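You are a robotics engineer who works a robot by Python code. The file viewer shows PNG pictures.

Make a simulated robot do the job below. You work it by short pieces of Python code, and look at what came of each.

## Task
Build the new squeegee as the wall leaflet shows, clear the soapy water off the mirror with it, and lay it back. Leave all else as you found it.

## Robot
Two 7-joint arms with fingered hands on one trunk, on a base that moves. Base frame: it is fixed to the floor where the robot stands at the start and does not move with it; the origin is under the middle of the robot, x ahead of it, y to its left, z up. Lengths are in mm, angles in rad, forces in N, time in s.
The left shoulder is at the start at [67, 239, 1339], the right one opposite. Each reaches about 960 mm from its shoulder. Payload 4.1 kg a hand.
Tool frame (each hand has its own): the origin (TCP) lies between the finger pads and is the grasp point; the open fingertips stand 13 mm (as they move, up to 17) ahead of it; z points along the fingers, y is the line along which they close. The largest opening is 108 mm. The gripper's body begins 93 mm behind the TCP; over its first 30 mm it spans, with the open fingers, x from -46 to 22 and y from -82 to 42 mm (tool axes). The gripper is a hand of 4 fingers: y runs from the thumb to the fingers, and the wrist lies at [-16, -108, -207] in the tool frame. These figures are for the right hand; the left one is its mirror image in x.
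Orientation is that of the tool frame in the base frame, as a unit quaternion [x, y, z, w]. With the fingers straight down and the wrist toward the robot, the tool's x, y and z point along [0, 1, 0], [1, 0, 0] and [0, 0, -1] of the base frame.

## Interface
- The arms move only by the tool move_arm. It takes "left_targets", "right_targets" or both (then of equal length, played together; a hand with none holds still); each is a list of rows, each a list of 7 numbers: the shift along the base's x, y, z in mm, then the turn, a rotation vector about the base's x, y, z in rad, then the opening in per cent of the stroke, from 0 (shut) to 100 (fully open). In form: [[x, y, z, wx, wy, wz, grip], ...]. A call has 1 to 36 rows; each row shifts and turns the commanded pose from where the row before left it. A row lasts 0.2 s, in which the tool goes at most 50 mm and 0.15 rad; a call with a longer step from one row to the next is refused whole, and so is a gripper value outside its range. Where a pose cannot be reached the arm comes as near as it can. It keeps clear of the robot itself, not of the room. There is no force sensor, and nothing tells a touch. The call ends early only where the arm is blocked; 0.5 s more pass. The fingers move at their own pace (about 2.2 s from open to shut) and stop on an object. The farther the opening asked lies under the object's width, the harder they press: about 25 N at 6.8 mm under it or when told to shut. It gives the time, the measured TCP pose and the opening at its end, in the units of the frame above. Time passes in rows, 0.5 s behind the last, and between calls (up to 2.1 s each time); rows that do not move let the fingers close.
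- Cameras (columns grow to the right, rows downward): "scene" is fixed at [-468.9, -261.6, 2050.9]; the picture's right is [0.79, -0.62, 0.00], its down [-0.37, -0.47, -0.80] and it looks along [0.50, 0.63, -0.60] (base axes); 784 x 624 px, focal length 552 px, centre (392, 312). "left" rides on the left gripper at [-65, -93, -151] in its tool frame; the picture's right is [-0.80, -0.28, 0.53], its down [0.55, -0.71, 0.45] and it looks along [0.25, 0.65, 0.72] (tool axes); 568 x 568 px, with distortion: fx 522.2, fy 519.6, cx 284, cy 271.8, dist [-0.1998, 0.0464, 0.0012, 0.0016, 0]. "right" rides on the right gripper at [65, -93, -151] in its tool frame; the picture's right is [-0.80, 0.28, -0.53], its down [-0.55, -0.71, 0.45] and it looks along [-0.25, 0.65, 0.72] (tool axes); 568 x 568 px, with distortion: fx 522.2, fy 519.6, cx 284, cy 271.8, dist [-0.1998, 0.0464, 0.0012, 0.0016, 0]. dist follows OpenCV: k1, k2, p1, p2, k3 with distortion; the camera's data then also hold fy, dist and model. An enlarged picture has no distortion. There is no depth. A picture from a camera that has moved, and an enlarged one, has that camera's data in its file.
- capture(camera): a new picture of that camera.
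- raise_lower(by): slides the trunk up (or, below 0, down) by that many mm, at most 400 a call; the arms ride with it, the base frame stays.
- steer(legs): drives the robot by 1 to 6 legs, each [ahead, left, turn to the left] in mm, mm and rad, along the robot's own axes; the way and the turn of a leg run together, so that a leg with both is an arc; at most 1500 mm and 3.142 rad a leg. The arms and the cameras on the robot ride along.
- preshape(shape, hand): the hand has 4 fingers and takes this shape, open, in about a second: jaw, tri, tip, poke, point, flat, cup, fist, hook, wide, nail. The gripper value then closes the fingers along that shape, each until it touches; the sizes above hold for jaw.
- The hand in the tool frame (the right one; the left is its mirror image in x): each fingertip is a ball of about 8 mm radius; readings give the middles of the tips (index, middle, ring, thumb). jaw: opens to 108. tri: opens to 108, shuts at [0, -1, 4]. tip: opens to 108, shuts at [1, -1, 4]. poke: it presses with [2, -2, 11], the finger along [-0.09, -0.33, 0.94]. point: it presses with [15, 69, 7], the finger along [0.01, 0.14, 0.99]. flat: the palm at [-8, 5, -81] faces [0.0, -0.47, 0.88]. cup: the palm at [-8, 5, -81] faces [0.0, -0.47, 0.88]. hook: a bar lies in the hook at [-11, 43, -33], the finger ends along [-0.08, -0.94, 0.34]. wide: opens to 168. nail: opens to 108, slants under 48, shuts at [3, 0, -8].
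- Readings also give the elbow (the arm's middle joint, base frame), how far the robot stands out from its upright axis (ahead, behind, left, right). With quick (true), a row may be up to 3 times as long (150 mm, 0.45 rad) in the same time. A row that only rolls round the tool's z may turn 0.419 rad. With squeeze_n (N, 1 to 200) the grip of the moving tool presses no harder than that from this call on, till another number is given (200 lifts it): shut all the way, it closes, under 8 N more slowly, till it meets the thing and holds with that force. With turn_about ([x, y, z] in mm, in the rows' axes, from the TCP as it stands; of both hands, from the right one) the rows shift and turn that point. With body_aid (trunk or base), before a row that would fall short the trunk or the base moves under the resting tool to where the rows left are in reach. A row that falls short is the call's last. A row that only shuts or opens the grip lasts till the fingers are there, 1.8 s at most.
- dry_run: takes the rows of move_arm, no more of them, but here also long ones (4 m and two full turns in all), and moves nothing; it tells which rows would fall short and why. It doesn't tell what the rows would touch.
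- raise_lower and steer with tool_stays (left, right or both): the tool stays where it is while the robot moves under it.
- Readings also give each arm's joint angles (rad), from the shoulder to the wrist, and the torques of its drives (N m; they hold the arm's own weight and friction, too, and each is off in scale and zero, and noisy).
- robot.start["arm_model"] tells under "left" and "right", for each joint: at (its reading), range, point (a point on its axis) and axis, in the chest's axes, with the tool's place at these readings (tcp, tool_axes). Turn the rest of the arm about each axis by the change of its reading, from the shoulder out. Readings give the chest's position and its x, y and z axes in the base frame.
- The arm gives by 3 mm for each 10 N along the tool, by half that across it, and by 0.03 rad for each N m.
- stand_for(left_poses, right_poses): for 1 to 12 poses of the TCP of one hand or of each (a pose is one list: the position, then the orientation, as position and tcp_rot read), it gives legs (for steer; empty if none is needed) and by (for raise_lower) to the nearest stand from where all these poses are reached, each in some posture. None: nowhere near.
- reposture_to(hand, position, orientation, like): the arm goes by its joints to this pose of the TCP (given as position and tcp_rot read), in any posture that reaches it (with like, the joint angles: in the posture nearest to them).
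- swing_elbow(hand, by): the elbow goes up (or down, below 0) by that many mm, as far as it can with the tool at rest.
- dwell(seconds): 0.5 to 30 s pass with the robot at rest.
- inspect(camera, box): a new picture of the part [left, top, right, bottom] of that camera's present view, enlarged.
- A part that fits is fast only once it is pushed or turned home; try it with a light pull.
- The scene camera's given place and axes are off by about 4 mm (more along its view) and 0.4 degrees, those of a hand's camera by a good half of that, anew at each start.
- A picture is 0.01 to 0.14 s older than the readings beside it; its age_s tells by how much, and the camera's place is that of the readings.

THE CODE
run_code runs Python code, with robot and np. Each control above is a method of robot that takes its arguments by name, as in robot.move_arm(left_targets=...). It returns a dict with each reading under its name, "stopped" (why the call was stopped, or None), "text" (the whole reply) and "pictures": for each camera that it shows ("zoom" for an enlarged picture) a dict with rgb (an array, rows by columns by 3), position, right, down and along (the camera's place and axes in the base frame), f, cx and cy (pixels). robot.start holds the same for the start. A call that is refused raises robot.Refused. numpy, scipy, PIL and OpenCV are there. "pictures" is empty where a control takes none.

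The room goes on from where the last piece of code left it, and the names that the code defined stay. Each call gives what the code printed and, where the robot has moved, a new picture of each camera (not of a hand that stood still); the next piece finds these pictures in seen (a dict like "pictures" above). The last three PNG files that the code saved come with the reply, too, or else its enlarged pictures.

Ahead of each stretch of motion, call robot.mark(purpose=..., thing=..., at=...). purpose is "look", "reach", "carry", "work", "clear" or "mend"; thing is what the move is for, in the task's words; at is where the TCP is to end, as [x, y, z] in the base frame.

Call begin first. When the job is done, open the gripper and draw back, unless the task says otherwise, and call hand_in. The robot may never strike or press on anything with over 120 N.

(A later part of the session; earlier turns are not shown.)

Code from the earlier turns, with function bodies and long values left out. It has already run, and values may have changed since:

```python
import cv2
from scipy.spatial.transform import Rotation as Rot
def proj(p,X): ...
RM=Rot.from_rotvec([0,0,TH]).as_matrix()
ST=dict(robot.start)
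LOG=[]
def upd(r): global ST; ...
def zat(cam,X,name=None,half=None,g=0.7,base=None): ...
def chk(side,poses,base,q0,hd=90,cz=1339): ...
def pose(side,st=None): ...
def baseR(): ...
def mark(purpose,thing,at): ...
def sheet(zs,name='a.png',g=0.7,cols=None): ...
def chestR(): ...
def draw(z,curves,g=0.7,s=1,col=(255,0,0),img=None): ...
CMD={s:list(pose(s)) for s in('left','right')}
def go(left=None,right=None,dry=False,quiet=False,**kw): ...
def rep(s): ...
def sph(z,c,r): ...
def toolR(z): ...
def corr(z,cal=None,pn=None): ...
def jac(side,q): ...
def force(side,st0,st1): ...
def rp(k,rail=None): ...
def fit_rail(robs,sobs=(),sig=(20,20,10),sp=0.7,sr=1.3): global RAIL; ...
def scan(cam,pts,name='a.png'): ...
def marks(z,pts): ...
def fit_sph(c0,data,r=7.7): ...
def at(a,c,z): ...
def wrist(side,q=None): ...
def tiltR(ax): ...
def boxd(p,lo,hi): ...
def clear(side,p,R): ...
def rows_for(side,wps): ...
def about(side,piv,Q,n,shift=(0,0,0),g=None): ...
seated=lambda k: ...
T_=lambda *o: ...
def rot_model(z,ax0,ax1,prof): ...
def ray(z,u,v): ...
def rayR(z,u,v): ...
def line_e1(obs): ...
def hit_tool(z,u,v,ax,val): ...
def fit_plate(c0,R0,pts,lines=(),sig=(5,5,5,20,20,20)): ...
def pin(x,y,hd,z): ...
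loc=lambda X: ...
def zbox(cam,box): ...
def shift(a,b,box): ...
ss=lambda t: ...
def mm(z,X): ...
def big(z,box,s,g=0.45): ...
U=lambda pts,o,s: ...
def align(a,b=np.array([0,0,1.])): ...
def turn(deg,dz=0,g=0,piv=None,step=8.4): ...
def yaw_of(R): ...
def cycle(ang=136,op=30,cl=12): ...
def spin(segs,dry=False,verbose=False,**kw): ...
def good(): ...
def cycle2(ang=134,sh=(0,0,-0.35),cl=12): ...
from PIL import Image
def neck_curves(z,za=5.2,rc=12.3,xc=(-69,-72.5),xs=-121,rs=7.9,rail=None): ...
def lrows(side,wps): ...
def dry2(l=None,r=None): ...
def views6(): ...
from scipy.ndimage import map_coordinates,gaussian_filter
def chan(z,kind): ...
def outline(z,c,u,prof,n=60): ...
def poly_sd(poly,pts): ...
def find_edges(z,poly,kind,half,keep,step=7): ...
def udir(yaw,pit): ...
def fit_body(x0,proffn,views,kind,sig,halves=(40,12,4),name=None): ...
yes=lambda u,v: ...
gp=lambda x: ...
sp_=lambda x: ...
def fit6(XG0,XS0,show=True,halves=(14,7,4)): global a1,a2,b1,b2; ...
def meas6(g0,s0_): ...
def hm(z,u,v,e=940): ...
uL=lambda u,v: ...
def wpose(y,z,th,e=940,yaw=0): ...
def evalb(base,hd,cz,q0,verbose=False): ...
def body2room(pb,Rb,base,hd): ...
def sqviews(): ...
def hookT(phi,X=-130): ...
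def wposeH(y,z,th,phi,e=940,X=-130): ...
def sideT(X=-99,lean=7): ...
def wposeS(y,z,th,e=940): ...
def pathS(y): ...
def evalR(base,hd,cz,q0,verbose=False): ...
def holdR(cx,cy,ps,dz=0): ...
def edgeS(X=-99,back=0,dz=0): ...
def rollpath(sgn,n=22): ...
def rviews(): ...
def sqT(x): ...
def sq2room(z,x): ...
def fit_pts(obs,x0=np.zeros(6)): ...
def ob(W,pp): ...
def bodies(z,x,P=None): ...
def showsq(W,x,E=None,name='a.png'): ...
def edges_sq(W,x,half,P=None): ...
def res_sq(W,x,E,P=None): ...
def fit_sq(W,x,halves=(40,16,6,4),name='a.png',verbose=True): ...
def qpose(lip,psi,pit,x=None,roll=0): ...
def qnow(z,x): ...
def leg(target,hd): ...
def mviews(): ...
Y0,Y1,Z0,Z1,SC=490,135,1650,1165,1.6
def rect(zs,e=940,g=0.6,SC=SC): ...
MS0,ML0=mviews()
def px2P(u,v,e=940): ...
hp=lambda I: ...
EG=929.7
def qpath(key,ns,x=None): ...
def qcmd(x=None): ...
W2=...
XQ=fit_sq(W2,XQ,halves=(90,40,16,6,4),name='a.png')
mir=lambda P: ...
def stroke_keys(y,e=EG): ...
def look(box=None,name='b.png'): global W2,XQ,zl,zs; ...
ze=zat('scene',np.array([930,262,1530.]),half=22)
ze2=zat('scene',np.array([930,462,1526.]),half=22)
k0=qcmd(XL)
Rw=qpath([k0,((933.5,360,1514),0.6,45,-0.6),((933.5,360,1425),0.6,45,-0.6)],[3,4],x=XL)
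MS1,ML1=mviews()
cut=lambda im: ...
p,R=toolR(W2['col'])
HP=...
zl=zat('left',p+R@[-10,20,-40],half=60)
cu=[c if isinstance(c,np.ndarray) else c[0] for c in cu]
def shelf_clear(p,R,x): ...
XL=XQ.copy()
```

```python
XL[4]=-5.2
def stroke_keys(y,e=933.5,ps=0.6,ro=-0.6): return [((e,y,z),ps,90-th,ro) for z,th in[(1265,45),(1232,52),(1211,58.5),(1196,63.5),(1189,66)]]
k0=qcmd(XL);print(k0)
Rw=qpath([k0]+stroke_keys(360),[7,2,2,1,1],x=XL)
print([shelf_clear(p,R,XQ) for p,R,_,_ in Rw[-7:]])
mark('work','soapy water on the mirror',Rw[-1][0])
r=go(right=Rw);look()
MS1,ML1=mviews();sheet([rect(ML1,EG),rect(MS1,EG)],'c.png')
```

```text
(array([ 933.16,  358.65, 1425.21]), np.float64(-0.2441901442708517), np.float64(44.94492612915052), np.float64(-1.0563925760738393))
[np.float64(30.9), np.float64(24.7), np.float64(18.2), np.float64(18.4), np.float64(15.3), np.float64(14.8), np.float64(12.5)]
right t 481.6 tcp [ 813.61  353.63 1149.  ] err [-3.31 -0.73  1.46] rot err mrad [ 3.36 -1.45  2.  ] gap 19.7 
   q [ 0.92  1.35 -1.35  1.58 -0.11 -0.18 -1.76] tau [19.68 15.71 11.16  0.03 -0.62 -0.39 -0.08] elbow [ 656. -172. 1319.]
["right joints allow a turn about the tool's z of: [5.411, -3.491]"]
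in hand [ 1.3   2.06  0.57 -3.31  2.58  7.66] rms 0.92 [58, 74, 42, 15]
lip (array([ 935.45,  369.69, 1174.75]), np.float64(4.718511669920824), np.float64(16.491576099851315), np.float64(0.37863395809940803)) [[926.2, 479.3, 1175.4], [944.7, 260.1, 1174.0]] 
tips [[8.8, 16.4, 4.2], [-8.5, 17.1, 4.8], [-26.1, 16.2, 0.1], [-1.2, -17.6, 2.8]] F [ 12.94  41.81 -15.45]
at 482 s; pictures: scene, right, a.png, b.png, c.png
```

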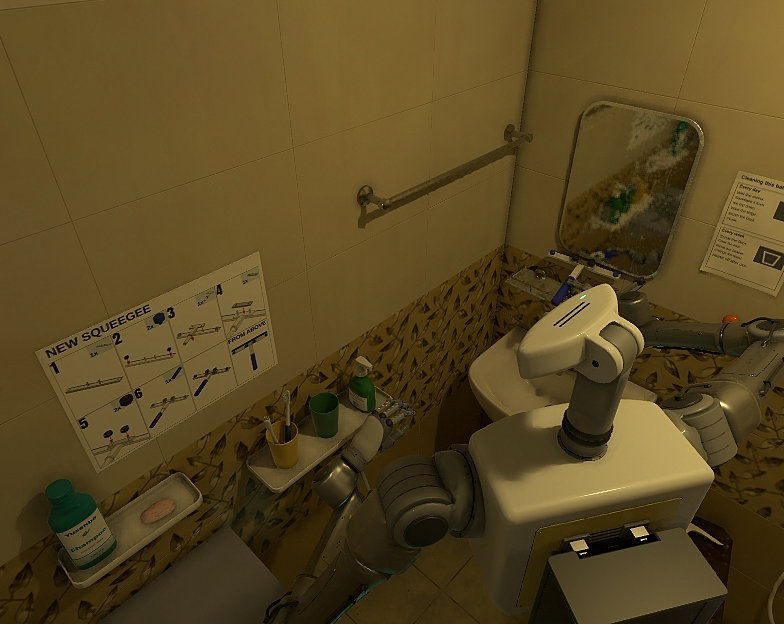

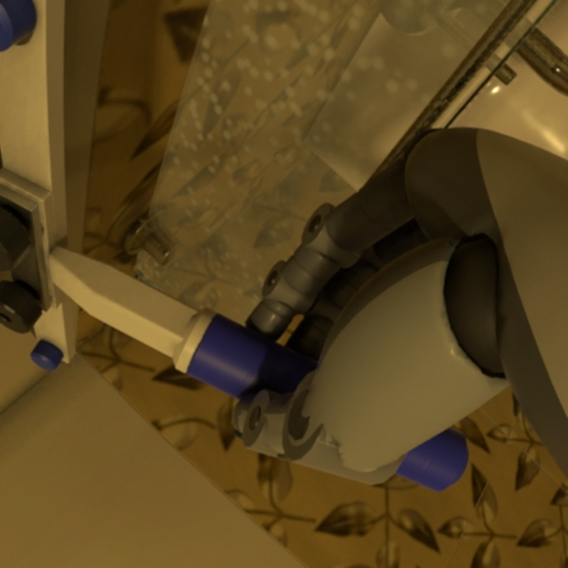

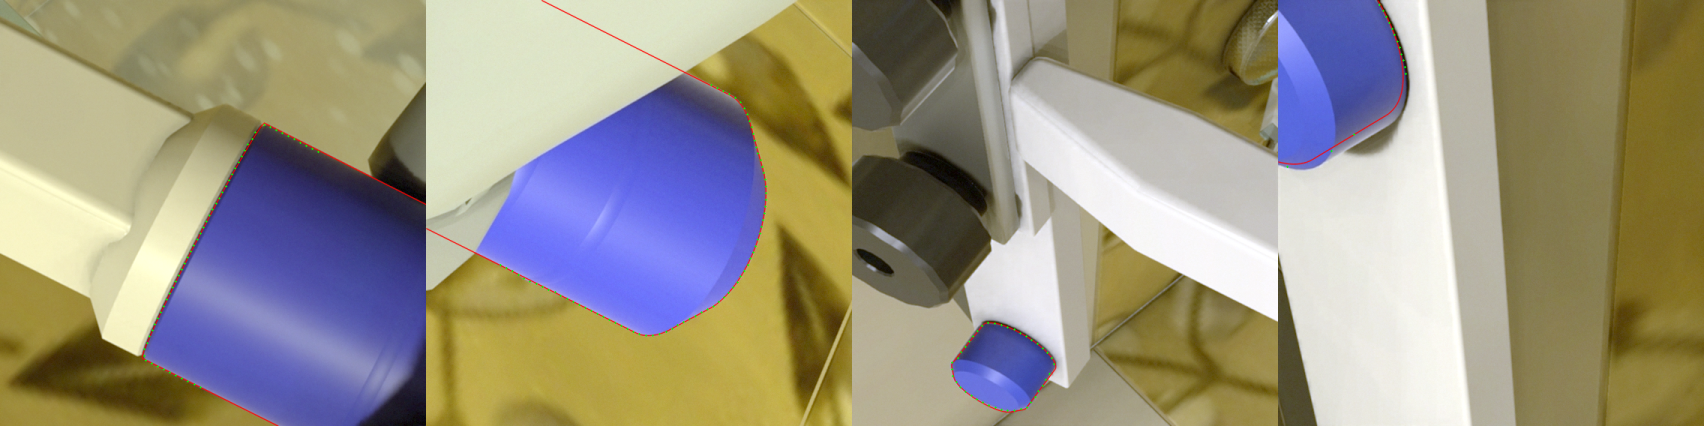

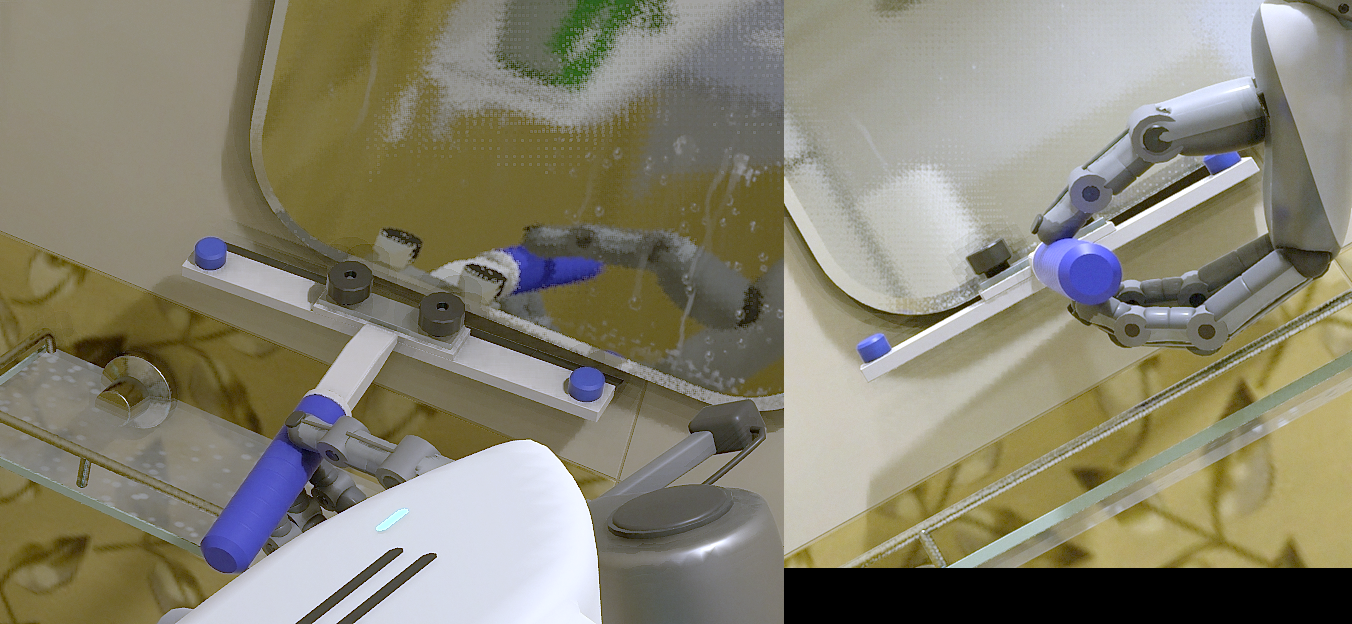

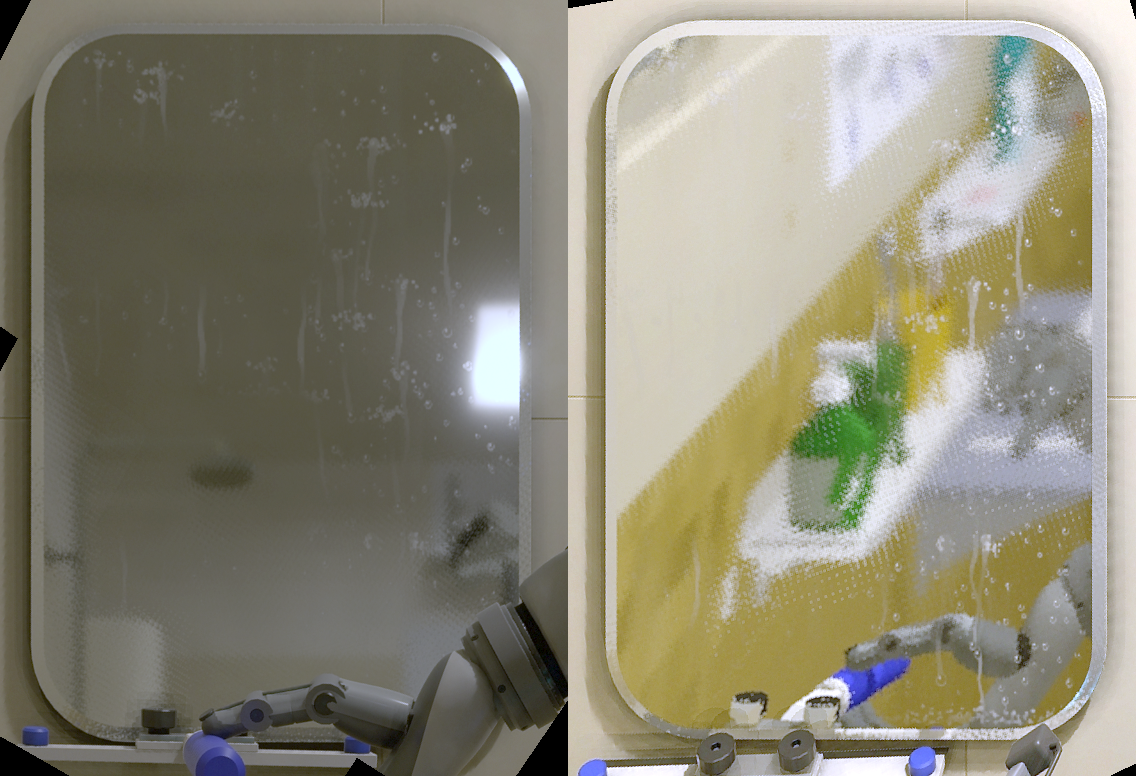

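```python
def rect1(z,e=EG,SC=SC):
    yy,zz_=np.meshgrid(np.arange(Y0,Y1,-1/SC),np.arange(Z0,Z1,-1/SC));P=np.stack([np.full_like(yy,e),yy,zz_],-1).reshape(-1,3)
    uv=proj(corr(z),P@RM.T).reshape(yy.shape+(2,)).astype(np.float32);Hh,Ww=z['rgb'].shape[:2]
    ok=(uv[...,0]>2)&(uv[...,0]<Ww-3)&(uv[...,1]>2)&(uv[...,1]<Hh-3)
    return cv2.remap(z['rgb'],uv[...,0],uv[...,1],cv2.INTER_LINEAR).astype(np.float32),ok
def hpm(zs):
    out=0;wt=0
    for z in zs:
        I,ok=rect1(z);I=I[...,2] if 0 else I.mean(2);bg=cv2.medianBlur(np.clip(I,0,255).astype(np.uint8),21).astype(np.float32);bg=gaussian_filter(bg,2)
        w=gaussian_filter(cv2.erode(ok.astype(np.uint8),np.ones((25,25))).astype(np.float32),2);out=out+w*(gaussian_filter(I,0.8)-bg);wt=wt+w
    return out/np.maximum(wt,1e-3)
print([z['rgb'].mean().round(1) for z in ML0],[z['rgb'].mean().round(1) for z in ML1])
H0=hpm(ML0);H1=hpm(ML1)
def ratio(H0,H1,sy=14,sz=6):
    w=np.clip(H0-1.5,0,12);num=gaussian_filter(w*H1,(sz*SC,sy*SC));den=gaussian_filter(w*H0,(sz*SC,sy*SC));return num/np.maximum(den,1e-3),den
ra,den=ratio(H0,H1)
v=lambda I,k:np.repeat(np.clip(128+I*k,0,255).astype(np.uint8)[...,None],3,2)
cm=cv2.applyColorMap((np.clip(ra,0,1)*255).astype(np.uint8),cv2.COLORMAP_JET)[...,::-1].copy();cm[den<0.6]=0
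sheet([v(H0,8),v(H1,8),cm],'a.png')
w=np.clip(H0-1.5,0,12)[:,60:290]
for zc in range(1620,1200,-10):
    i=int((Z0-zc)*SC);s=slice(i-8,i+8);d=(w[s]*H0[s,60:290]).sum();print(zc,round(float((w[s]*H1[s,60:290]).sum()/d),2),int(d),end=' | ')
```

```text
[np.float64(53.8), np.float64(40.7), np.float64(45.7)] [np.float64(56.1), np.float64(52.8), np.float64(45.3)]
1620 0.25 45113 | 1610 0.42 97298 | 1600 0.42 58332 | 1590 0.55 66732 | 1580 0.37 77666 | 1570 0.22 41892 | 1560 0.09 29309 | 1550 0.03 54578 | 1540 0.03 32178 | 1530 0.02 52950 | 1520 0.02 52544 | 1510 0.02 89773 | 1500 0.03 18326 | 1490 0.02 85747 | 1480 0.03 52784 | 1470 0.14 70176 | 1460 0.24 59073 | 1450 0.41 39540 | 1440 0.41 29226 | 1430 0.41 33948 | 1420 0.3 57169 | 1410 0.14 43807 | 1400 0.09 36909 | 1390 0.06 15716 | 1380 0.08 11161 | 1370 0.07 61778 | 1360 0.03 49992 | 1350 -0.0 25246 | 1340 0.07 45974 | 1330 0.05 22202 | 1320 0.11 5942 | 1310 0.18 16013 | 1300 0.27 15250 | 1290 0.42 7831 | 1280 0.4 3658 | 1270 0.45 1717 | 1260 0.91 4213 | 1250 0.78 1286 | 1240 0.39 1501 | 1230 0.68 688 | 1220 -0.43 1833 | 1210 0.02 10661 |
at 482 s; pictures: a.png
```

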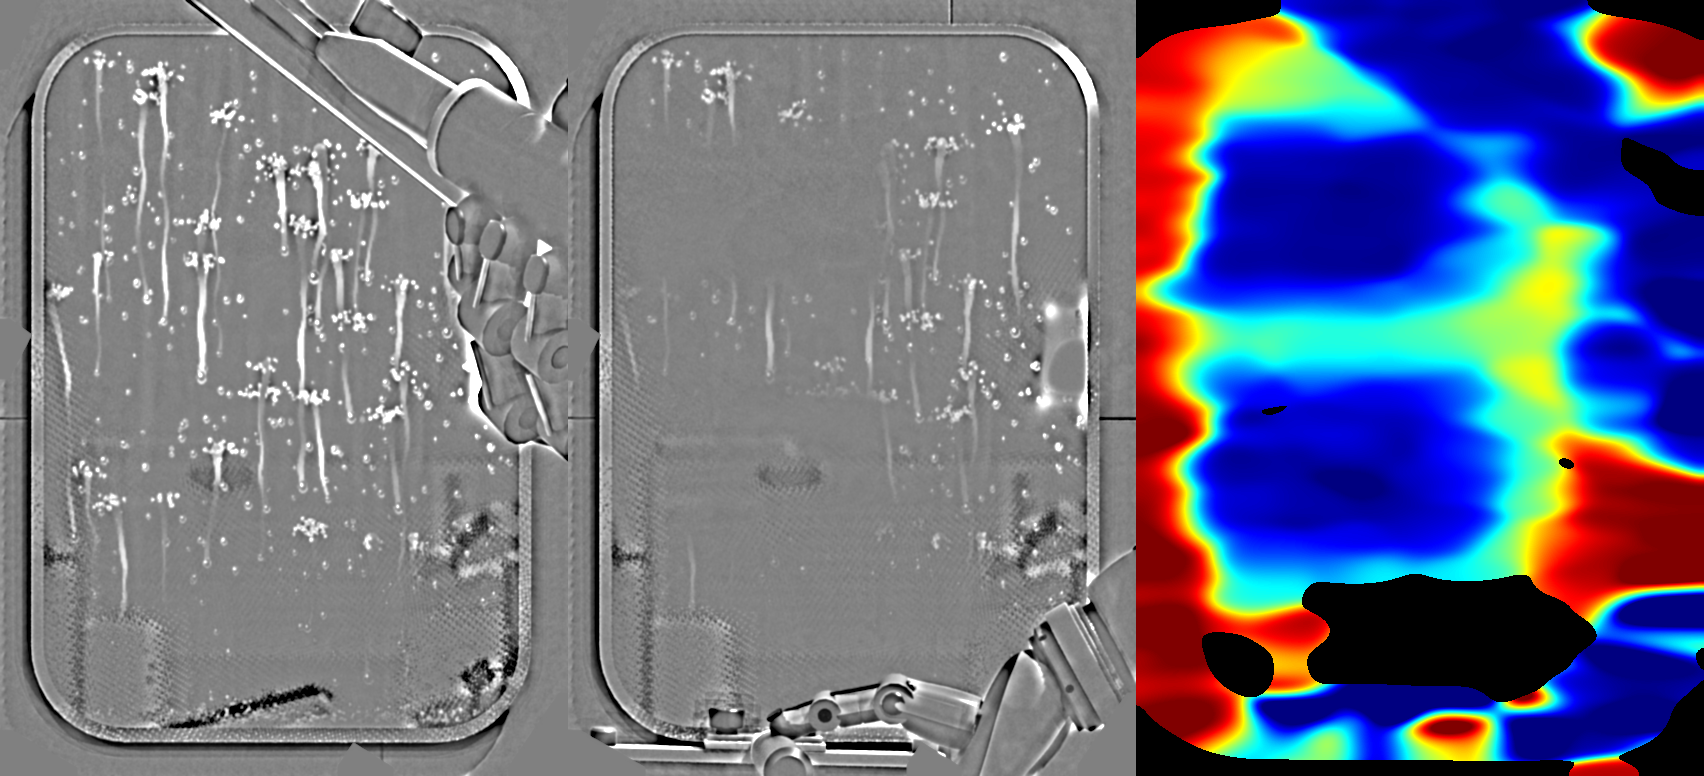

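```python
k0=qcmd();print(k0)
Rw=qpath([k0,(k0[0]+[-22,-4,3],k0[1]*0.7,k0[2]+1,k0[3]),((880,340,1250),1,30,0),((880,275,1590),0,42,0),((910,266,1635),0,42,0)],[2,2,8,2])
print([shelf_clear(p,R,XQ) for p,R,_,_ in Rw[:5]])
mark('work','soapy water on the mirror',Rw[-1][0])
r=go(right=Rw);look()
MS2,ML2=mviews();sheet([rect(ML2,EG),rect(MS2,EG)],'c.png')
```

```text
(array([ 938.41,  369.31, 1172.15]), np.float64(4.781278700056053), np.float64(16.450890211476278), np.float64(0.18302066787590404))
[np.float64(16.9), np.float64(24.0), np.float64(51.3), np.float64(79.4), np.float64(112.0)]
right t 484.9 tcp [ 808.81  260.61 1563.3 ] err [-1.43 -0.65  3.24] rot err mrad [-3.21 -2.5   8.5 ] gap 19.5 
   q [ 1.69  1.77 -1.41  1.96  0.97 -0.64 -2.89] tau [14.58  2.18 11.04 -3.21 -1.79  0.83 -0.09] elbow [ 610. -264. 1490.]
["right joints allow a turn about the tool's z of: [0.175, -3.84]"]
in hand [ 1.1   2.6   0.51 -3.14  2.69 10.52] rms 0.85 [58, 77, 34, 20]
lip (array([ 906.81,  271.96, 1638.45]), np.float64(4.296485957569862), np.float64(42.072034465308114), np.float64(-2.6163152614027396)) [[901.9, 381.8, 1634.7], [911.7, 162.1, 1642.2]] 
tips [[8.8, 16.4, 4.2], [-8.5, 17.1, 4.8], [-26.1, 16.2, 0.1], [-1.2, -17.6, 2.8]] F [5.48 7.15 0.29]
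at 485 s; pictures: scene, right, a.png, b.png, c.png
```

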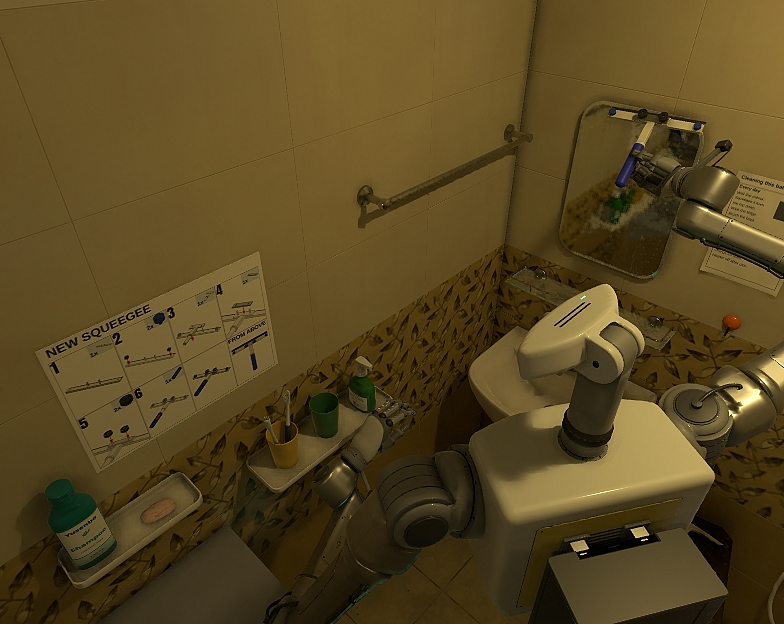

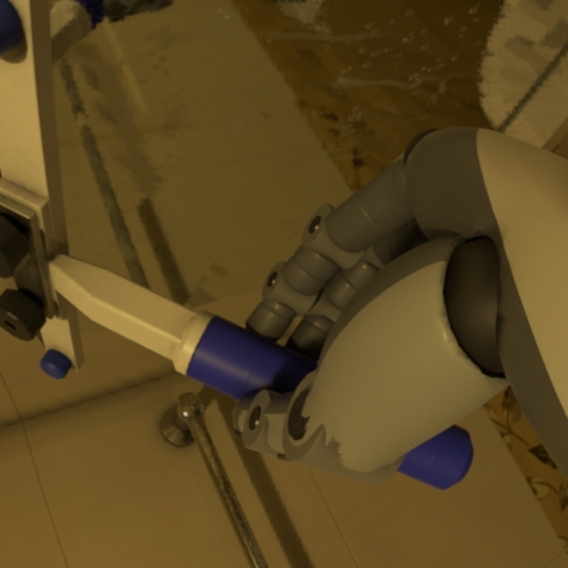

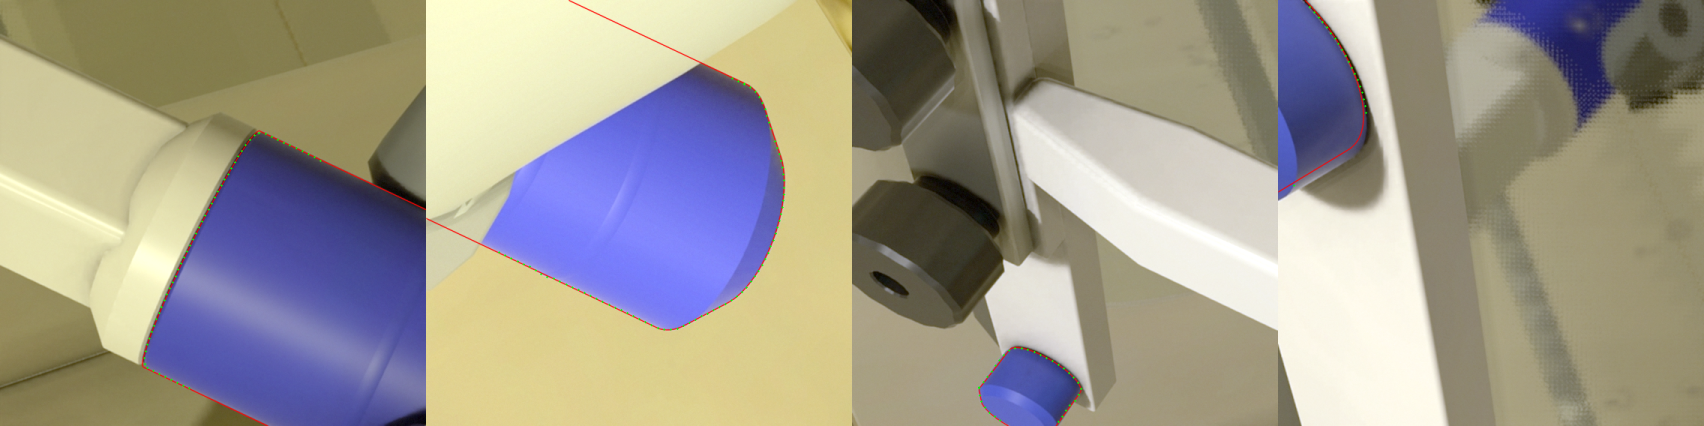

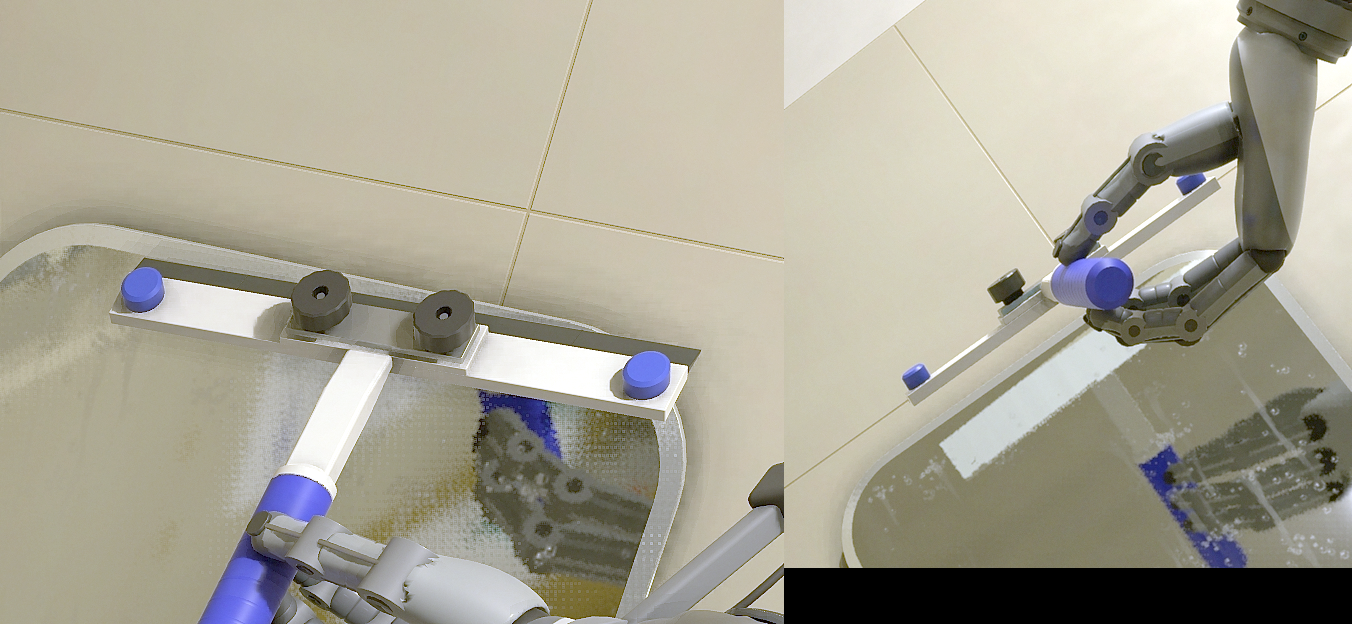

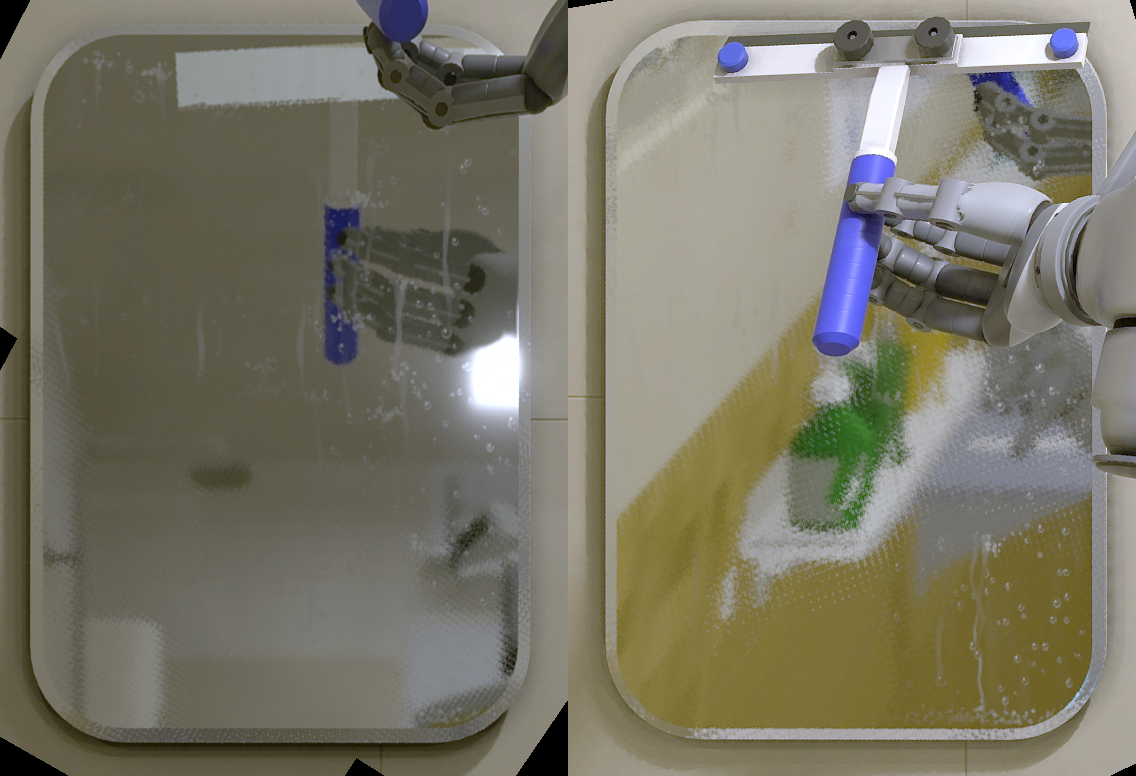

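```python
look()
s,l=mviews()
Image.fromarray(np.hstack([rect(s,EG),rect(l,EG)])).save('c.png')
print(qcmd())
```

```text
in hand [ 1.1   2.61  0.5  -3.14  2.69 10.52] rms 0.9 [58, 78, 34, 21]
lip (array([ 906.82,  271.96, 1638.44]), np.float64(4.29382114868489), np.float64(42.07029499112955), np.float64(-2.613794502407844)) [[901.9, 381.8, 1634.7], [911.7, 162.1, 1642.2]] 
tips [[8.8, 16.4, 4.2], [-8.5, 17.1, 4.8], [-26.1, 16.2, 0.1], [-1.2, -17.6, 2.8]] F [5.48 7.15 0.29]
(array([ 909.84,  272.67, 1634.76]), np.float64(3.841669735461604), np.float64(41.92132880512353), np.float64(-2.4527625110085545))
at 485 s; pictures: a.png, b.png, c.png
```

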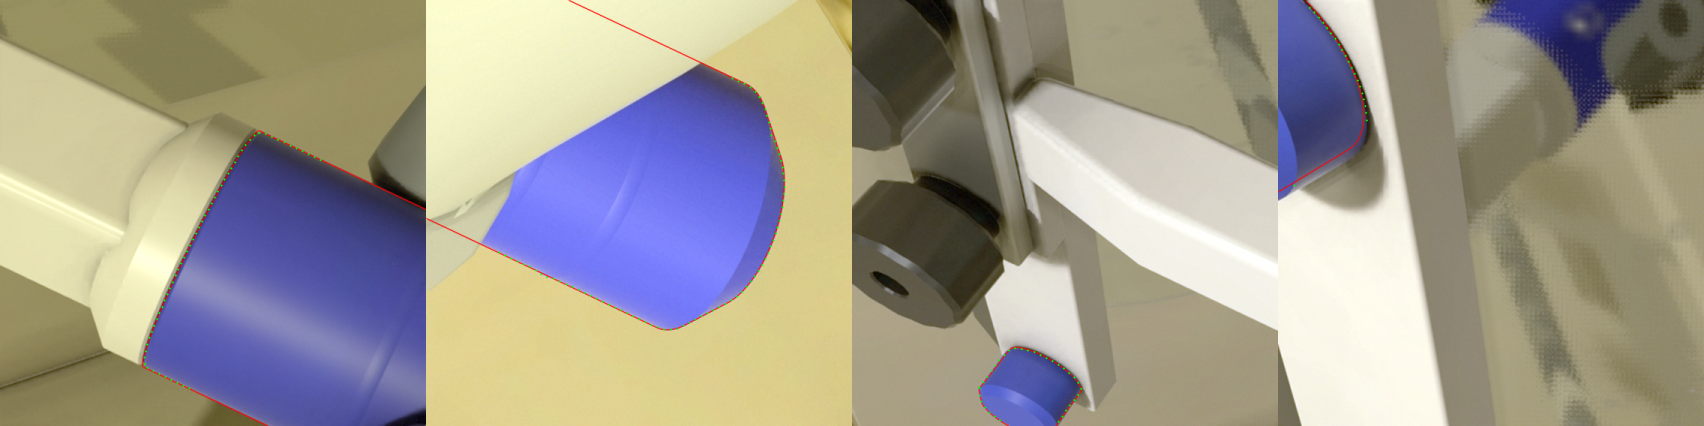

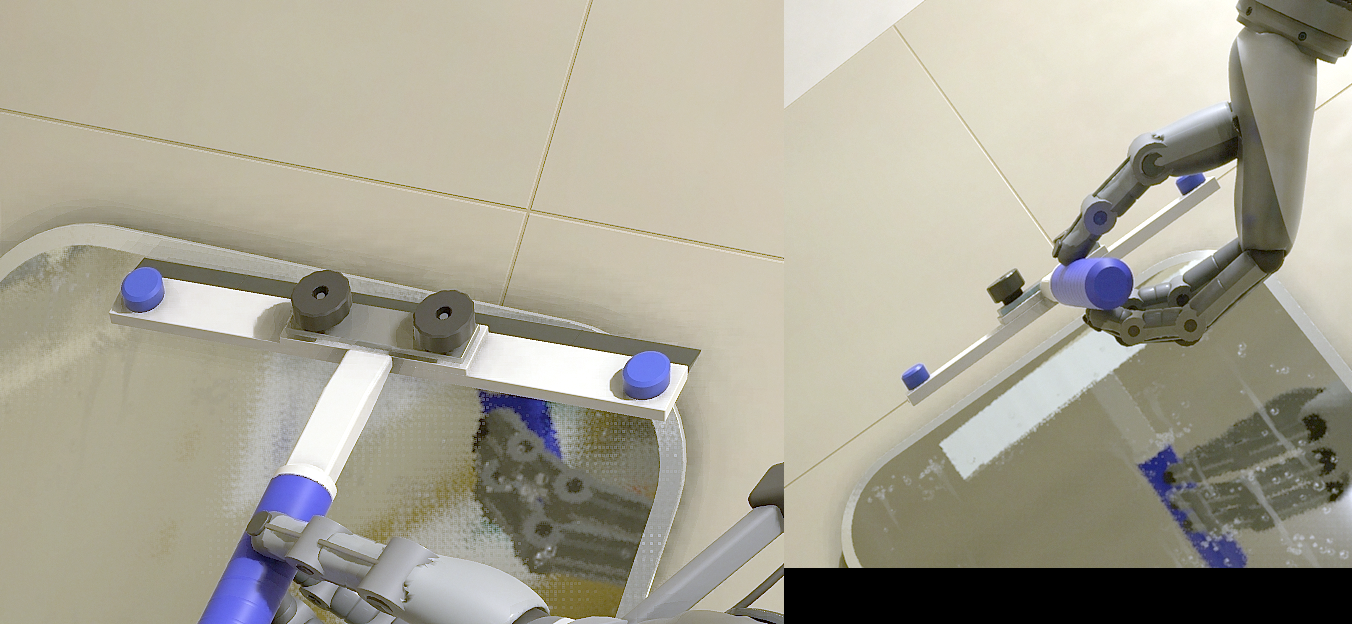

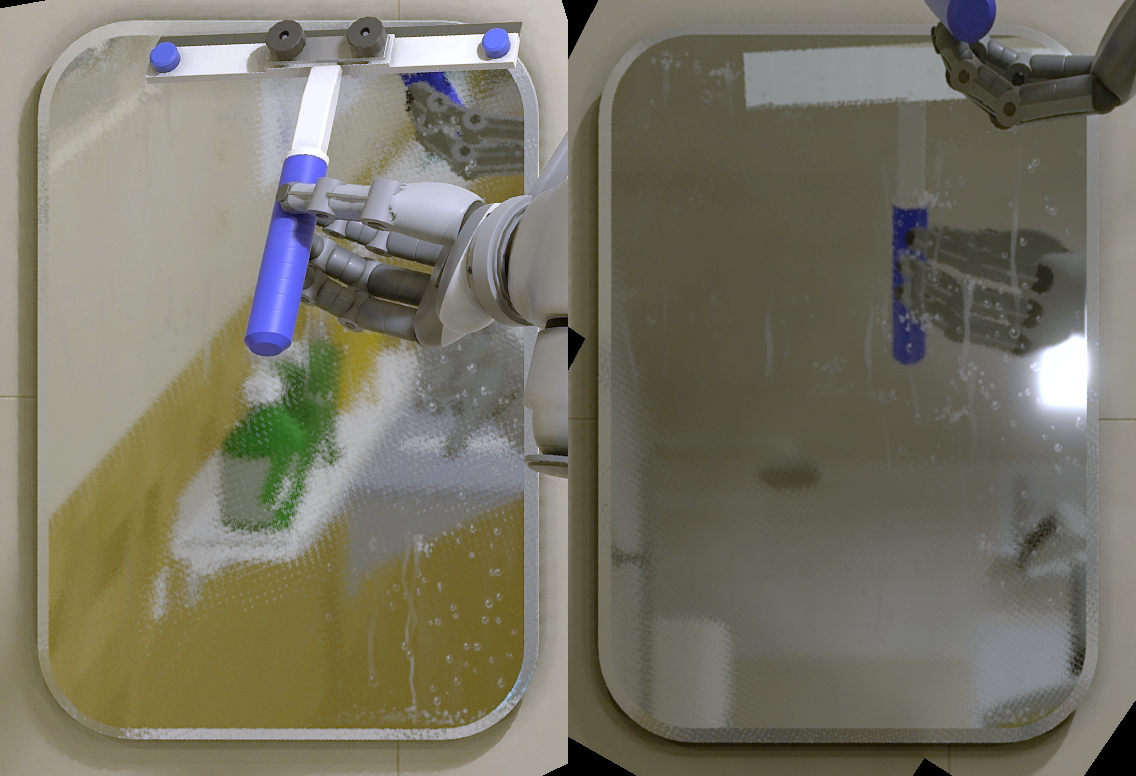

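```python
def axis_tool(x):
    o,A=sqT(x);p0=o+A@[-100,0,4.7];d=A[:,0];return p0,d
T4=np.array(ST['right_fingertips'])
for nm,x in(('now',XQ),('XL',XL),('zero',np.zeros(6))):
    p0,d=axis_tool(x);print(nm,p0.round(1),d.round(3))
    for t,n in zip(T4,('index','middle','ring','thumb')):
        s_=(t-p0)@d;v=t-(p0+s_*d);print('  ',n,'s',round(s_,1),'off',v.round(1),'dist',np.linalg.norm(v).round(1),'ang',np.degrees(np.arctan2(v[2],abs(v[1]))).round(1))
```

```text
now [ 0.8 -0.2  5.7] [0.95 0.05 0.3 ]
   index s 8.1 off [ 0.4 16.2 -3.9] dist 16.7 ang -13.6
   middle s -8.2 off [-1.4 17.7  1.6] dist 17.9 ang 5.0
   ring s -26.4 off [-1.7 17.8  2.3] dist 18.0 ang 7.4
   thumb s -3.6 off [  1.5 -17.2  -1.8] dist 17.4 ang -6.0
XL [ 0.3 -1.9  4.9] [ 0.98 -0.09  0.19]
   index s 6.6 off [ 2.1 18.8 -1.9] dist 19.1 ang -5.8
   middle s -10.3 off [ 1.2 18.1  1.9] dist 18.2 ang 6.1
   ring s -28.3 off [ 1.3 15.6  0.7] dist 15.7 ang 2.7
   thumb s -0.5 off [ -1.  -15.8  -2. ] dist 15.9 ang -7.1
zero [-0.   0.3  3. ] [0.99 0.   0.12]
   index s 8.9 off [-0.  16.1  0.1] dist 16.1 ang 0.4
   middle s -8.2 off [-0.3 16.8  2.8] dist 17.0 ang 9.5
   ring s -26.3 off [-0.  15.9  0.3] dist 15.9 ang 1.1
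   thumb s -1.2 off [  0.  -17.9  -0.1] dist 17.9 ang -0.2
at 485 s; pictures: none, as the robot has not moved
```

```python
p,R=pose('right');print(p,CMD['right'][0],p-CMD['right'][0],np.degrees(Rot.from_matrix(R@CMD['right'][1].T).as_rotvec()))
print(ST['right_joint angles'],ST['right_elbow'] if 'right_elbow' in ST else [k for k in ST])
print(baseR(),chestR())
print(robot.start['arm_model']['right'])
```

```text
[ 808.81  260.61 1563.3 ] [ 810.24  261.27 1560.06] [-1.43 -0.65  3.24] [-0.18 -0.14  0.49]
[1.689, 1.766, -1.41, 1.955, 0.97, -0.644, -2.889] [642.3, -170.8, 1489.7]
(array([ 30.12, -69.11]), np.float64(55.90045617270454)) (array([  32.58,  -66.85, 1338.2 ]), array([[ 0.56, -0.83,  0.  ],
       [ 0.83,  0.56,  0.  ],
       [-0.  ,  0.  ,  1.  ]]))
{'at': [2.22425, 0.72693, -1.48458, 1.52385, -1.47986, 1.4371, -1.86279], 'range': [[-1.15192, 2.96706], [-0.40143, 2.56563], [-2.56563, 2.56563], [0.03491, 2.51327], [-2.86234, 2.86234], [-2.00713, 2.00713], [-3.00197, 3.00197]], 'point': [[66.0, -168.5, 0.1], [83.1, -231.8, 33.5], [165.9, -258.6, 108.4], [367.7, -290.9, 284.7], [422.6, -199.4, 312.6], [442.2, 32.5, 290.6], [475.5, 32.6, 246.9]], 'axis': [[-0.0009, -0.956, 0.2935], [0.6103, -0.233, -0.7571], [0.7207, -0.2333, 0.6527], [-0.6363, 0.1509, 0.7565], [0.3085, 0.9486, 0.0703], [-0.7619, 0.2907, -0.5788], [0.6055, 0.0025, -0.7959]], 'slides': [False, False, False, False, False, False, False], 'tcp': [551.4, 49.4, 84.2], 'tool_axes': [[0.0008, 1.0, 0.0038], [1.0, -0.0009, 0.0046], [0.0046, 0.0038, -1.0]]}
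at 485 s; pictures: none, as the robot has not moved
```

```python
XF=XQ.copy()
XL2=np.array([0.8,2.2,1.3,-4.0,-5.2,5.0])
y2=266
def land(y,XF,XL,z=1631.5,ps=0.6,ro=-0.6,e0=931.5,e=933.5,pit=45):
    W=[(*qpose((e0-8,y,z+1),ps,pit,x=XF,roll=ro),None,2),(*qpose((e0,y,z),ps,pit,x=XF,roll=ro),None,1)]
    for f in(1/3,2/3,1): W.append((*qpose((e0+(e-e0)*f,y,z),ps,pit,x=XF*(1-f)+XL*f,roll=ro),None,1))
    return W
WL=land(y2,XF,XL2)
keys=[((933.5,y2,1631.5),0.6,45,-0.6)]+stroke_keys(y2)
WS=qpath(keys,[16,2,1,1,1],x=XL2)
b,h=baseR()
chk('right',{str(i):(w[0],w[1]) for i,w in enumerate(WL+WS) if i<5 or i%4==0 or i>20},b,ST['right_joint angles'],hd=h,cz=1338)
print([shelf_clear(w[0],w[1],XL2) for w in WS[-7:]],[shelf_clear(w[0],w[1],XF) for w in WS[-7:]])
for w in WL: print(w[0].round(1))
go(right=WL+WS,dry=True);
```

```text
0          [ 1.61  1.73 -1.42  1.9   0.78 -0.59 -2.77] err 0.0 marg 0.23 elb [ 616. -258. 1478.] wr [ 703.   62. 1562.] a6 [ 0.43 -0.08  0.9 ]
1          [ 1.61  1.72 -1.42  1.87  0.79 -0.58 -2.78] err 0.0 marg 0.22 elb [ 617. -256. 1477.] wr [ 711.   62. 1561.] a6 [ 0.44 -0.09  0.9 ]
2          [ 1.64  1.72 -1.43  1.86  0.94 -0.57 -2.9 ] err 0.0 marg 0.11 elb [ 616. -256. 1481.] wr [ 718.   59. 1570.] a6 [ 0.55 -0.12  0.82]
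3          [ 1.83  1.73 -1.62  1.84  1.08 -0.55 -2.98] err 0.0 marg 0.02 elb [ 611. -256. 1495.] wr [ 726.   56. 1579.] a6 [ 0.64 -0.14  0.75]
4          [ 2.5   1.66 -2.41  1.8   1.22 -0.38 -2.98] err 0.1 marg 0.02 elb [ 586. -254. 1549.] wr [ 735.   53. 1587.] a6 [ 0.68 -0.11  0.73]
8          [ 2.12  1.73 -2.22  1.86  0.66 -0.28 -2.55] err 0.0 marg 0.34 elb [ 604. -262. 1504.] wr [ 735.   53. 1495.] a6 [0.38 0.14 0.92]
12         [ 1.52  1.73 -1.8   1.82  0.04 -0.22 -2.03] err 0.0 marg 0.7 elb [ 622. -261. 1457.] wr [ 735.   53. 1404.] a6 [-0.07  0.39  0.92]
16         [ 1.    1.64 -1.39  1.72 -0.41 -0.23 -1.68] err 0.0 marg 0.79 elb [ 636. -255. 1400.] wr [ 735.   53. 1312.] a6 [-0.36  0.51  0.78]
20         [ 0.67  1.49 -1.11  1.6  -0.69 -0.23 -1.53] err 0.0 marg 0.91 elb [ 641. -249. 1327.] wr [ 735.   53. 1221.] a6 [-0.47  0.54  0.7 ]
21         [ 0.66  1.49 -1.12  1.61 -0.66 -0.22 -1.52] err 0.0 marg 0.9 elb [ 641. -249. 1326.] wr [ 732.   53. 1216.] a6 [-0.45  0.54  0.71]
22         [ 0.66  1.49 -1.13  1.62 -0.63 -0.2  -1.5 ] err 0.0 marg 0.89 elb [ 641. -249. 1325.] wr [ 731.   53. 1212.] a6 [-0.42  0.55  0.73]
23         [ 0.69  1.5  -1.17  1.64 -0.56 -0.16 -1.46] err 0.0 marg 0.87 elb [ 642. -248. 1330.] wr [ 730.   53. 1215.] a6 [-0.36  0.55  0.75]
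24         [ 0.71  1.51 -1.2   1.65 -0.51 -0.12 -1.43] err 0.0 marg 0.86 elb [ 642. -248. 1335.] wr [ 731.   53. 1218.] a6 [-0.32  0.56  0.77]
25         [ 0.72  1.51 -1.22  1.65 -0.48 -0.09 -1.42] err 0.0 marg 0.86 elb [ 642. -247. 1337.] wr [ 732.   53. 1220.] a6 [-0.3   0.56  0.77]
[np.float64(54.1), np.float64(32.9), np.float64(26.6), np.float64(19.6), np.float64(16.7), np.float64(16.0), np.float64(13.9)] [np.float64(54.1), np.float64(32.9), np.float64(26.6), np.float64(19.6), np.float64(16.7), np.float64(16.0), np.float64(13.9)]
[ 827.7  259.9 1552.4]
[ 835.7  259.9 1551.4]
[ 836.7  260.  1551.5]
[ 837.6  260.1 1551.5]
[ 838.6  260.2 1551.5]
27 rows; every row is in reach
right fingertips at the last pose, as now bent (base frame): [[780.0, 382.0, 1136.0], [763.0, 383.0, 1131.0], [746.0, 380.0, 1126.0], [760.0, 377.0, 1166.0]]
at 485 s; pictures: scene
```

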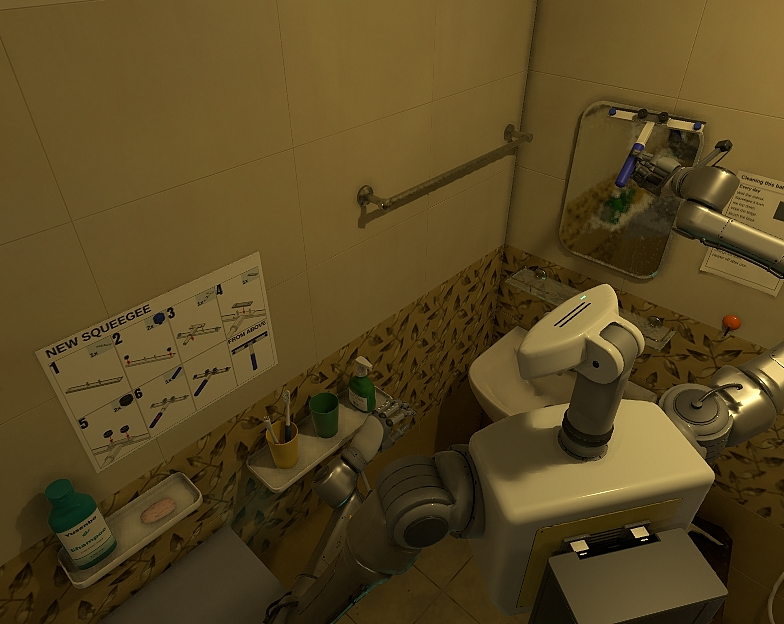

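```python
print([k for k in ST]);print({k:ST[k] for k in ST if 'trunk' in k or 'lift' in k or 'height' in k})
print([l for l in robot.start['text'].split('\n') if 'trunk' in l.lower()] if 'text' in robot.start else None)
for cz in(1400,1440):
    print(cz);chk('right',{str(i):(w[0],w[1]) for i,w in enumerate(WL+WS) if i in(0,2,4,8,12,16,20,22,25)},b,ST['right_joint angles'],hd=h,cz=cz)
for pit in(41,38):
    WLp=land(y2,XF,XL2,pit=pit);print(pit);chk('right',{str(i):(w[0],w[1]) for i,w in enumerate(WLp)},b,ST['right_joint angles'],hd=h,cz=1338)
```

```text
['stopped', 'text', 'clock', 'left_position', 'left_tcp_rot', 'left_finger_gap', 'left_shape', 'left_fingertips', 'left_joint angles', 'left_joint torques', 'left_elbow', 'right_position', 'right_tcp_rot', 'right_finger_gap', 'right_shape', 'right_fingertips', 'right_joint angles', 'right_joint torques', 'right_elbow', 'trunk travel left (down, up)', 'robot x, y, heading', 'stands out', 'chest position', 'chest axes', 'arm_model', "left joints allow a turn about the tool's z of", 'stopped in row 11 (left hand)', "right joints allow a turn about the tool's z of"]
{'trunk travel left (down, up)': [-846.0, 94.0]}
['trunk travel left (down, up): [-845.0, 95.0]']
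1400
0          [ 1.43  1.74 -1.4   1.93  0.5  -0.52 -2.53] err 0.0 marg 0.47 elb [ 618. -266. 1523.] wr [ 703.   62. 1562.] a6 [0.25 0.07 0.97]
2          [ 1.48  1.74 -1.42  1.9   0.66 -0.48 -2.65] err 0.0 marg 0.35 elb [ 618. -265. 1527.] wr [ 718.   59. 1570.] a6 [0.39 0.02 0.92]
4          [ 1.56  1.74 -1.45  1.88  1.01 -0.48 -2.93] err 0.0 marg 0.07 elb [ 616. -264. 1534.] wr [ 735.   53. 1587.] a6 [ 0.65 -0.08  0.76]
8          [ 1.21  1.73 -1.34  1.89  0.53 -0.34 -2.53] err 0.0 marg 0.47 elb [ 623. -269. 1502.] wr [ 735.   53. 1495.] a6 [0.36 0.15 0.92]
12         [ 0.77  1.63 -1.04  1.83  0.11 -0.31 -2.24] err 0.0 marg 0.69 elb [ 634. -267. 1444.] wr [ 735.   53. 1404.] a6 [0.12 0.29 0.95]
16         [ 0.48  1.45 -0.82  1.73 -0.13 -0.29 -2.18] err 0.0 marg 0.78 elb [ 635. -264. 1364.] wr [ 735.   53. 1312.] a6 [0.07 0.32 0.94]
20         [ 0.32  1.23 -0.67  1.59 -0.31 -0.24 -2.23] err 0.0 marg 0.77 elb [ 616. -257. 1274.] wr [ 735.   53. 1221.] a6 [0.11 0.3  0.95]
22         [ 0.33  1.25 -0.73  1.61 -0.22 -0.23 -2.19] err 0.0 marg 0.82 elb [ 618. -257. 1280.] wr [ 731.   53. 1212.] a6 [0.19 0.32 0.93]
25         [ 0.42  1.33 -0.89  1.66 -0.01 -0.18 -2.09] err 0.0 marg 0.85 elb [ 629. -254. 1313.] wr [ 732.   53. 1220.] a6 [0.32 0.37 0.87]
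1440
0          [ 1.29  1.74 -1.35  1.93  0.31 -0.49 -2.37] err 0.0 marg 0.58 elb [ 621. -268. 1550.] wr [ 703.   62. 1562.] a6 [0.12 0.16 0.98]
2          [ 1.34  1.74 -1.39  1.91  0.46 -0.44 -2.48] err 0.0 marg 0.52 elb [ 621. -267. 1554.] wr [ 718.   59. 1570.] a6 [0.25 0.12 0.96]
4          [ 1.45  1.75 -1.45  1.9   0.81 -0.41 -2.76] err 0.0 marg 0.24 elb [ 618. -268. 1563.] wr [ 735.   53. 1587.] a6 [0.54 0.02 0.84]
8          [ 1.02  1.7  -1.22  1.87  0.31 -0.31 -2.36] err 0.0 marg 0.64 elb [ 628. -268. 1521.] wr [ 735.   53. 1495.] a6 [0.23 0.23 0.95]
12         [ 0.63  1.56 -0.94  1.79 -0.02 -0.3  -2.19] err 0.0 marg 0.73 elb [ 636. -266. 1452.] wr [ 735.   53. 1404.] a6 [0.07 0.32 0.94]
16         [ 0.4   1.36 -0.76  1.67 -0.22 -0.27 -2.18] err 0.0 marg 0.82 elb [ 629. -262. 1366.] wr [ 735.   53. 1312.] a6 [0.07 0.32 0.94]
20         [ 0.27  1.12 -0.61  1.5  -0.38 -0.19 -2.26] err 0.0 marg 0.74 elb [ 601. -250. 1275.] wr [ 735.   53. 1221.] a6 [0.14 0.29 0.95]
22         [ 0.29  1.15 -0.68  1.52 -0.29 -0.18 -2.21] err 0.0 marg 0.79 elb [ 605. -250. 1282.] wr [ 731.   53. 1212.] a6 [0.21 0.31 0.93]
25         [ 0.37  1.24 -0.85  1.58 -0.09 -0.15 -2.09] err 0.0 marg 0.91 elb [ 620. -249. 1318.] wr [ 732.   53. 1220.] a6 [0.32 0.37 0.87]
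41
0          [ 1.66  1.73 -1.41  1.9   0.91 -0.64 -2.81] err 0.0 marg 0.19 elb [ 615. -257. 1483.] wr [ 699.   62. 1578.] a6 [ 0.52 -0.11  0.85]
1          [ 1.66  1.72 -1.42  1.88  0.92 -0.63 -2.83] err 0.0 marg 0.17 elb [ 616. -255. 1483.] wr [ 707.   62. 1577.] a6 [ 0.53 -0.12  0.84]
2          [ 1.69  1.72 -1.42  1.86  1.06 -0.63 -2.93] err 0.0 marg 0.07 elb [ 615. -254. 1486.] wr [ 715.   59. 1585.] a6 [ 0.63 -0.15  0.76]
3          [ 2.12  1.71 -1.9   1.83  1.19 -0.54 -2.98] err 0.1 marg 0.02 elb [ 602. -256. 1516.] wr [ 723.   56. 1593.] a6 [ 0.69 -0.14  0.71]
4          [ 2.63  1.61 -2.55  1.8   1.34 -0.37 -2.98] err 3.4 marg 0.02 elb [ 576. -252. 1568.] wr [ 729.   55. 1599.] a6 [ 0.73 -0.12  0.68]
38
0          [ 1.7   1.72 -1.41  1.9   1.   -0.68 -2.84] err 0.0 marg 0.16 elb [ 614. -255. 1487.] wr [ 696.   62. 1590.] a6 [ 0.58 -0.12  0.81]
1          [ 1.69  1.72 -1.41  1.88  1.01 -0.66 -2.86] err 0.0 marg 0.14 elb [ 615. -253. 1486.] wr [ 704.   62. 1589.] a6 [ 0.59 -0.13  0.8 ]
2          [ 1.72  1.71 -1.41  1.86  1.15 -0.67 -2.96] err 0.0 marg 0.04 elb [ 614. -252. 1489.] wr [ 713.   59. 1597.] a6 [ 0.68 -0.16  0.71]
3          [ 2.36  1.69 -2.16  1.82  1.29 -0.52 -2.98] err 0.1 marg 0.02 elb [ 592. -255. 1536.] wr [ 721.   56. 1604.] a6 [ 0.73 -0.14  0.67]
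4          [ 2.65  1.6  -2.55  1.8   1.4  -0.4  -2.98] err 7.6 marg 0.02 elb [ 573. -251. 1572.] wr [ 724.   56. 1607.] a6 [ 0.76 -0.13  0.64]
at 485 s; pictures: none, as the robot has not moved
```

```python
mark('work','squeegee',WL[-1][0])
z0=chestR()[0][2]
r=upd(robot.raise_lower(by=85,tool_stays='right'));print(r['stopped'])
dz=chestR()[0][2]-z0;print(dz)
CMD['left'][0]=CMD['left'][0]+[0,0,dz]
rep('right');rep('left')
look()
```

```text
None
82.89999999999986
right t 487.1 tcp [ 808.52  260.76 1563.1 ] err [-1.71 -0.51  3.04] rot err mrad [-2.43 -1.15  7.34] gap 19.5 
   q [ 1.5   1.79 -1.46  2.02  0.59 -0.52 -2.56] tau [15.13  6.22 10.99 -2.87 -1.33  0.34 -0.15] elbow [ 609. -276. 1552.]
left t 487.1 tcp [ 187.64  417.96 1124.2 ] err [-4.16 -1.3   1.3 ] rot err mrad [-11.79   1.38   5.21] gap 30.0 
   q [-0.09  0.64 -0.49  1.84 -0.24  0.69  0.82] tau [ 6.03  7.73  6.72  8.1  -0.25  1.21  0.2 ] elbow [-314.  238. 1104.]
in hand [ 1.03  2.7   0.48 -3.16  2.84 11.38] rms 0.87 [57, 78, 30, 23]
lip (array([ 906.97,  274.23, 1637.06]), np.float64(5.351857742678804), np.float64(41.8794663718076), np.float64(-3.331541891285703)) [[901.0, 384.0, 1632.3], [913.0, 164.5, 1641.8]] 
tips [[8.8, 16.4, 4.2], [-8.5, 17.1, 4.8], [-26.1, 16.2, 0.1], [-1.2, -17.6, 2.8]] F [12.36 21.71  2.74]
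at 487 s; pictures: scene, left, a.png, b.png
```

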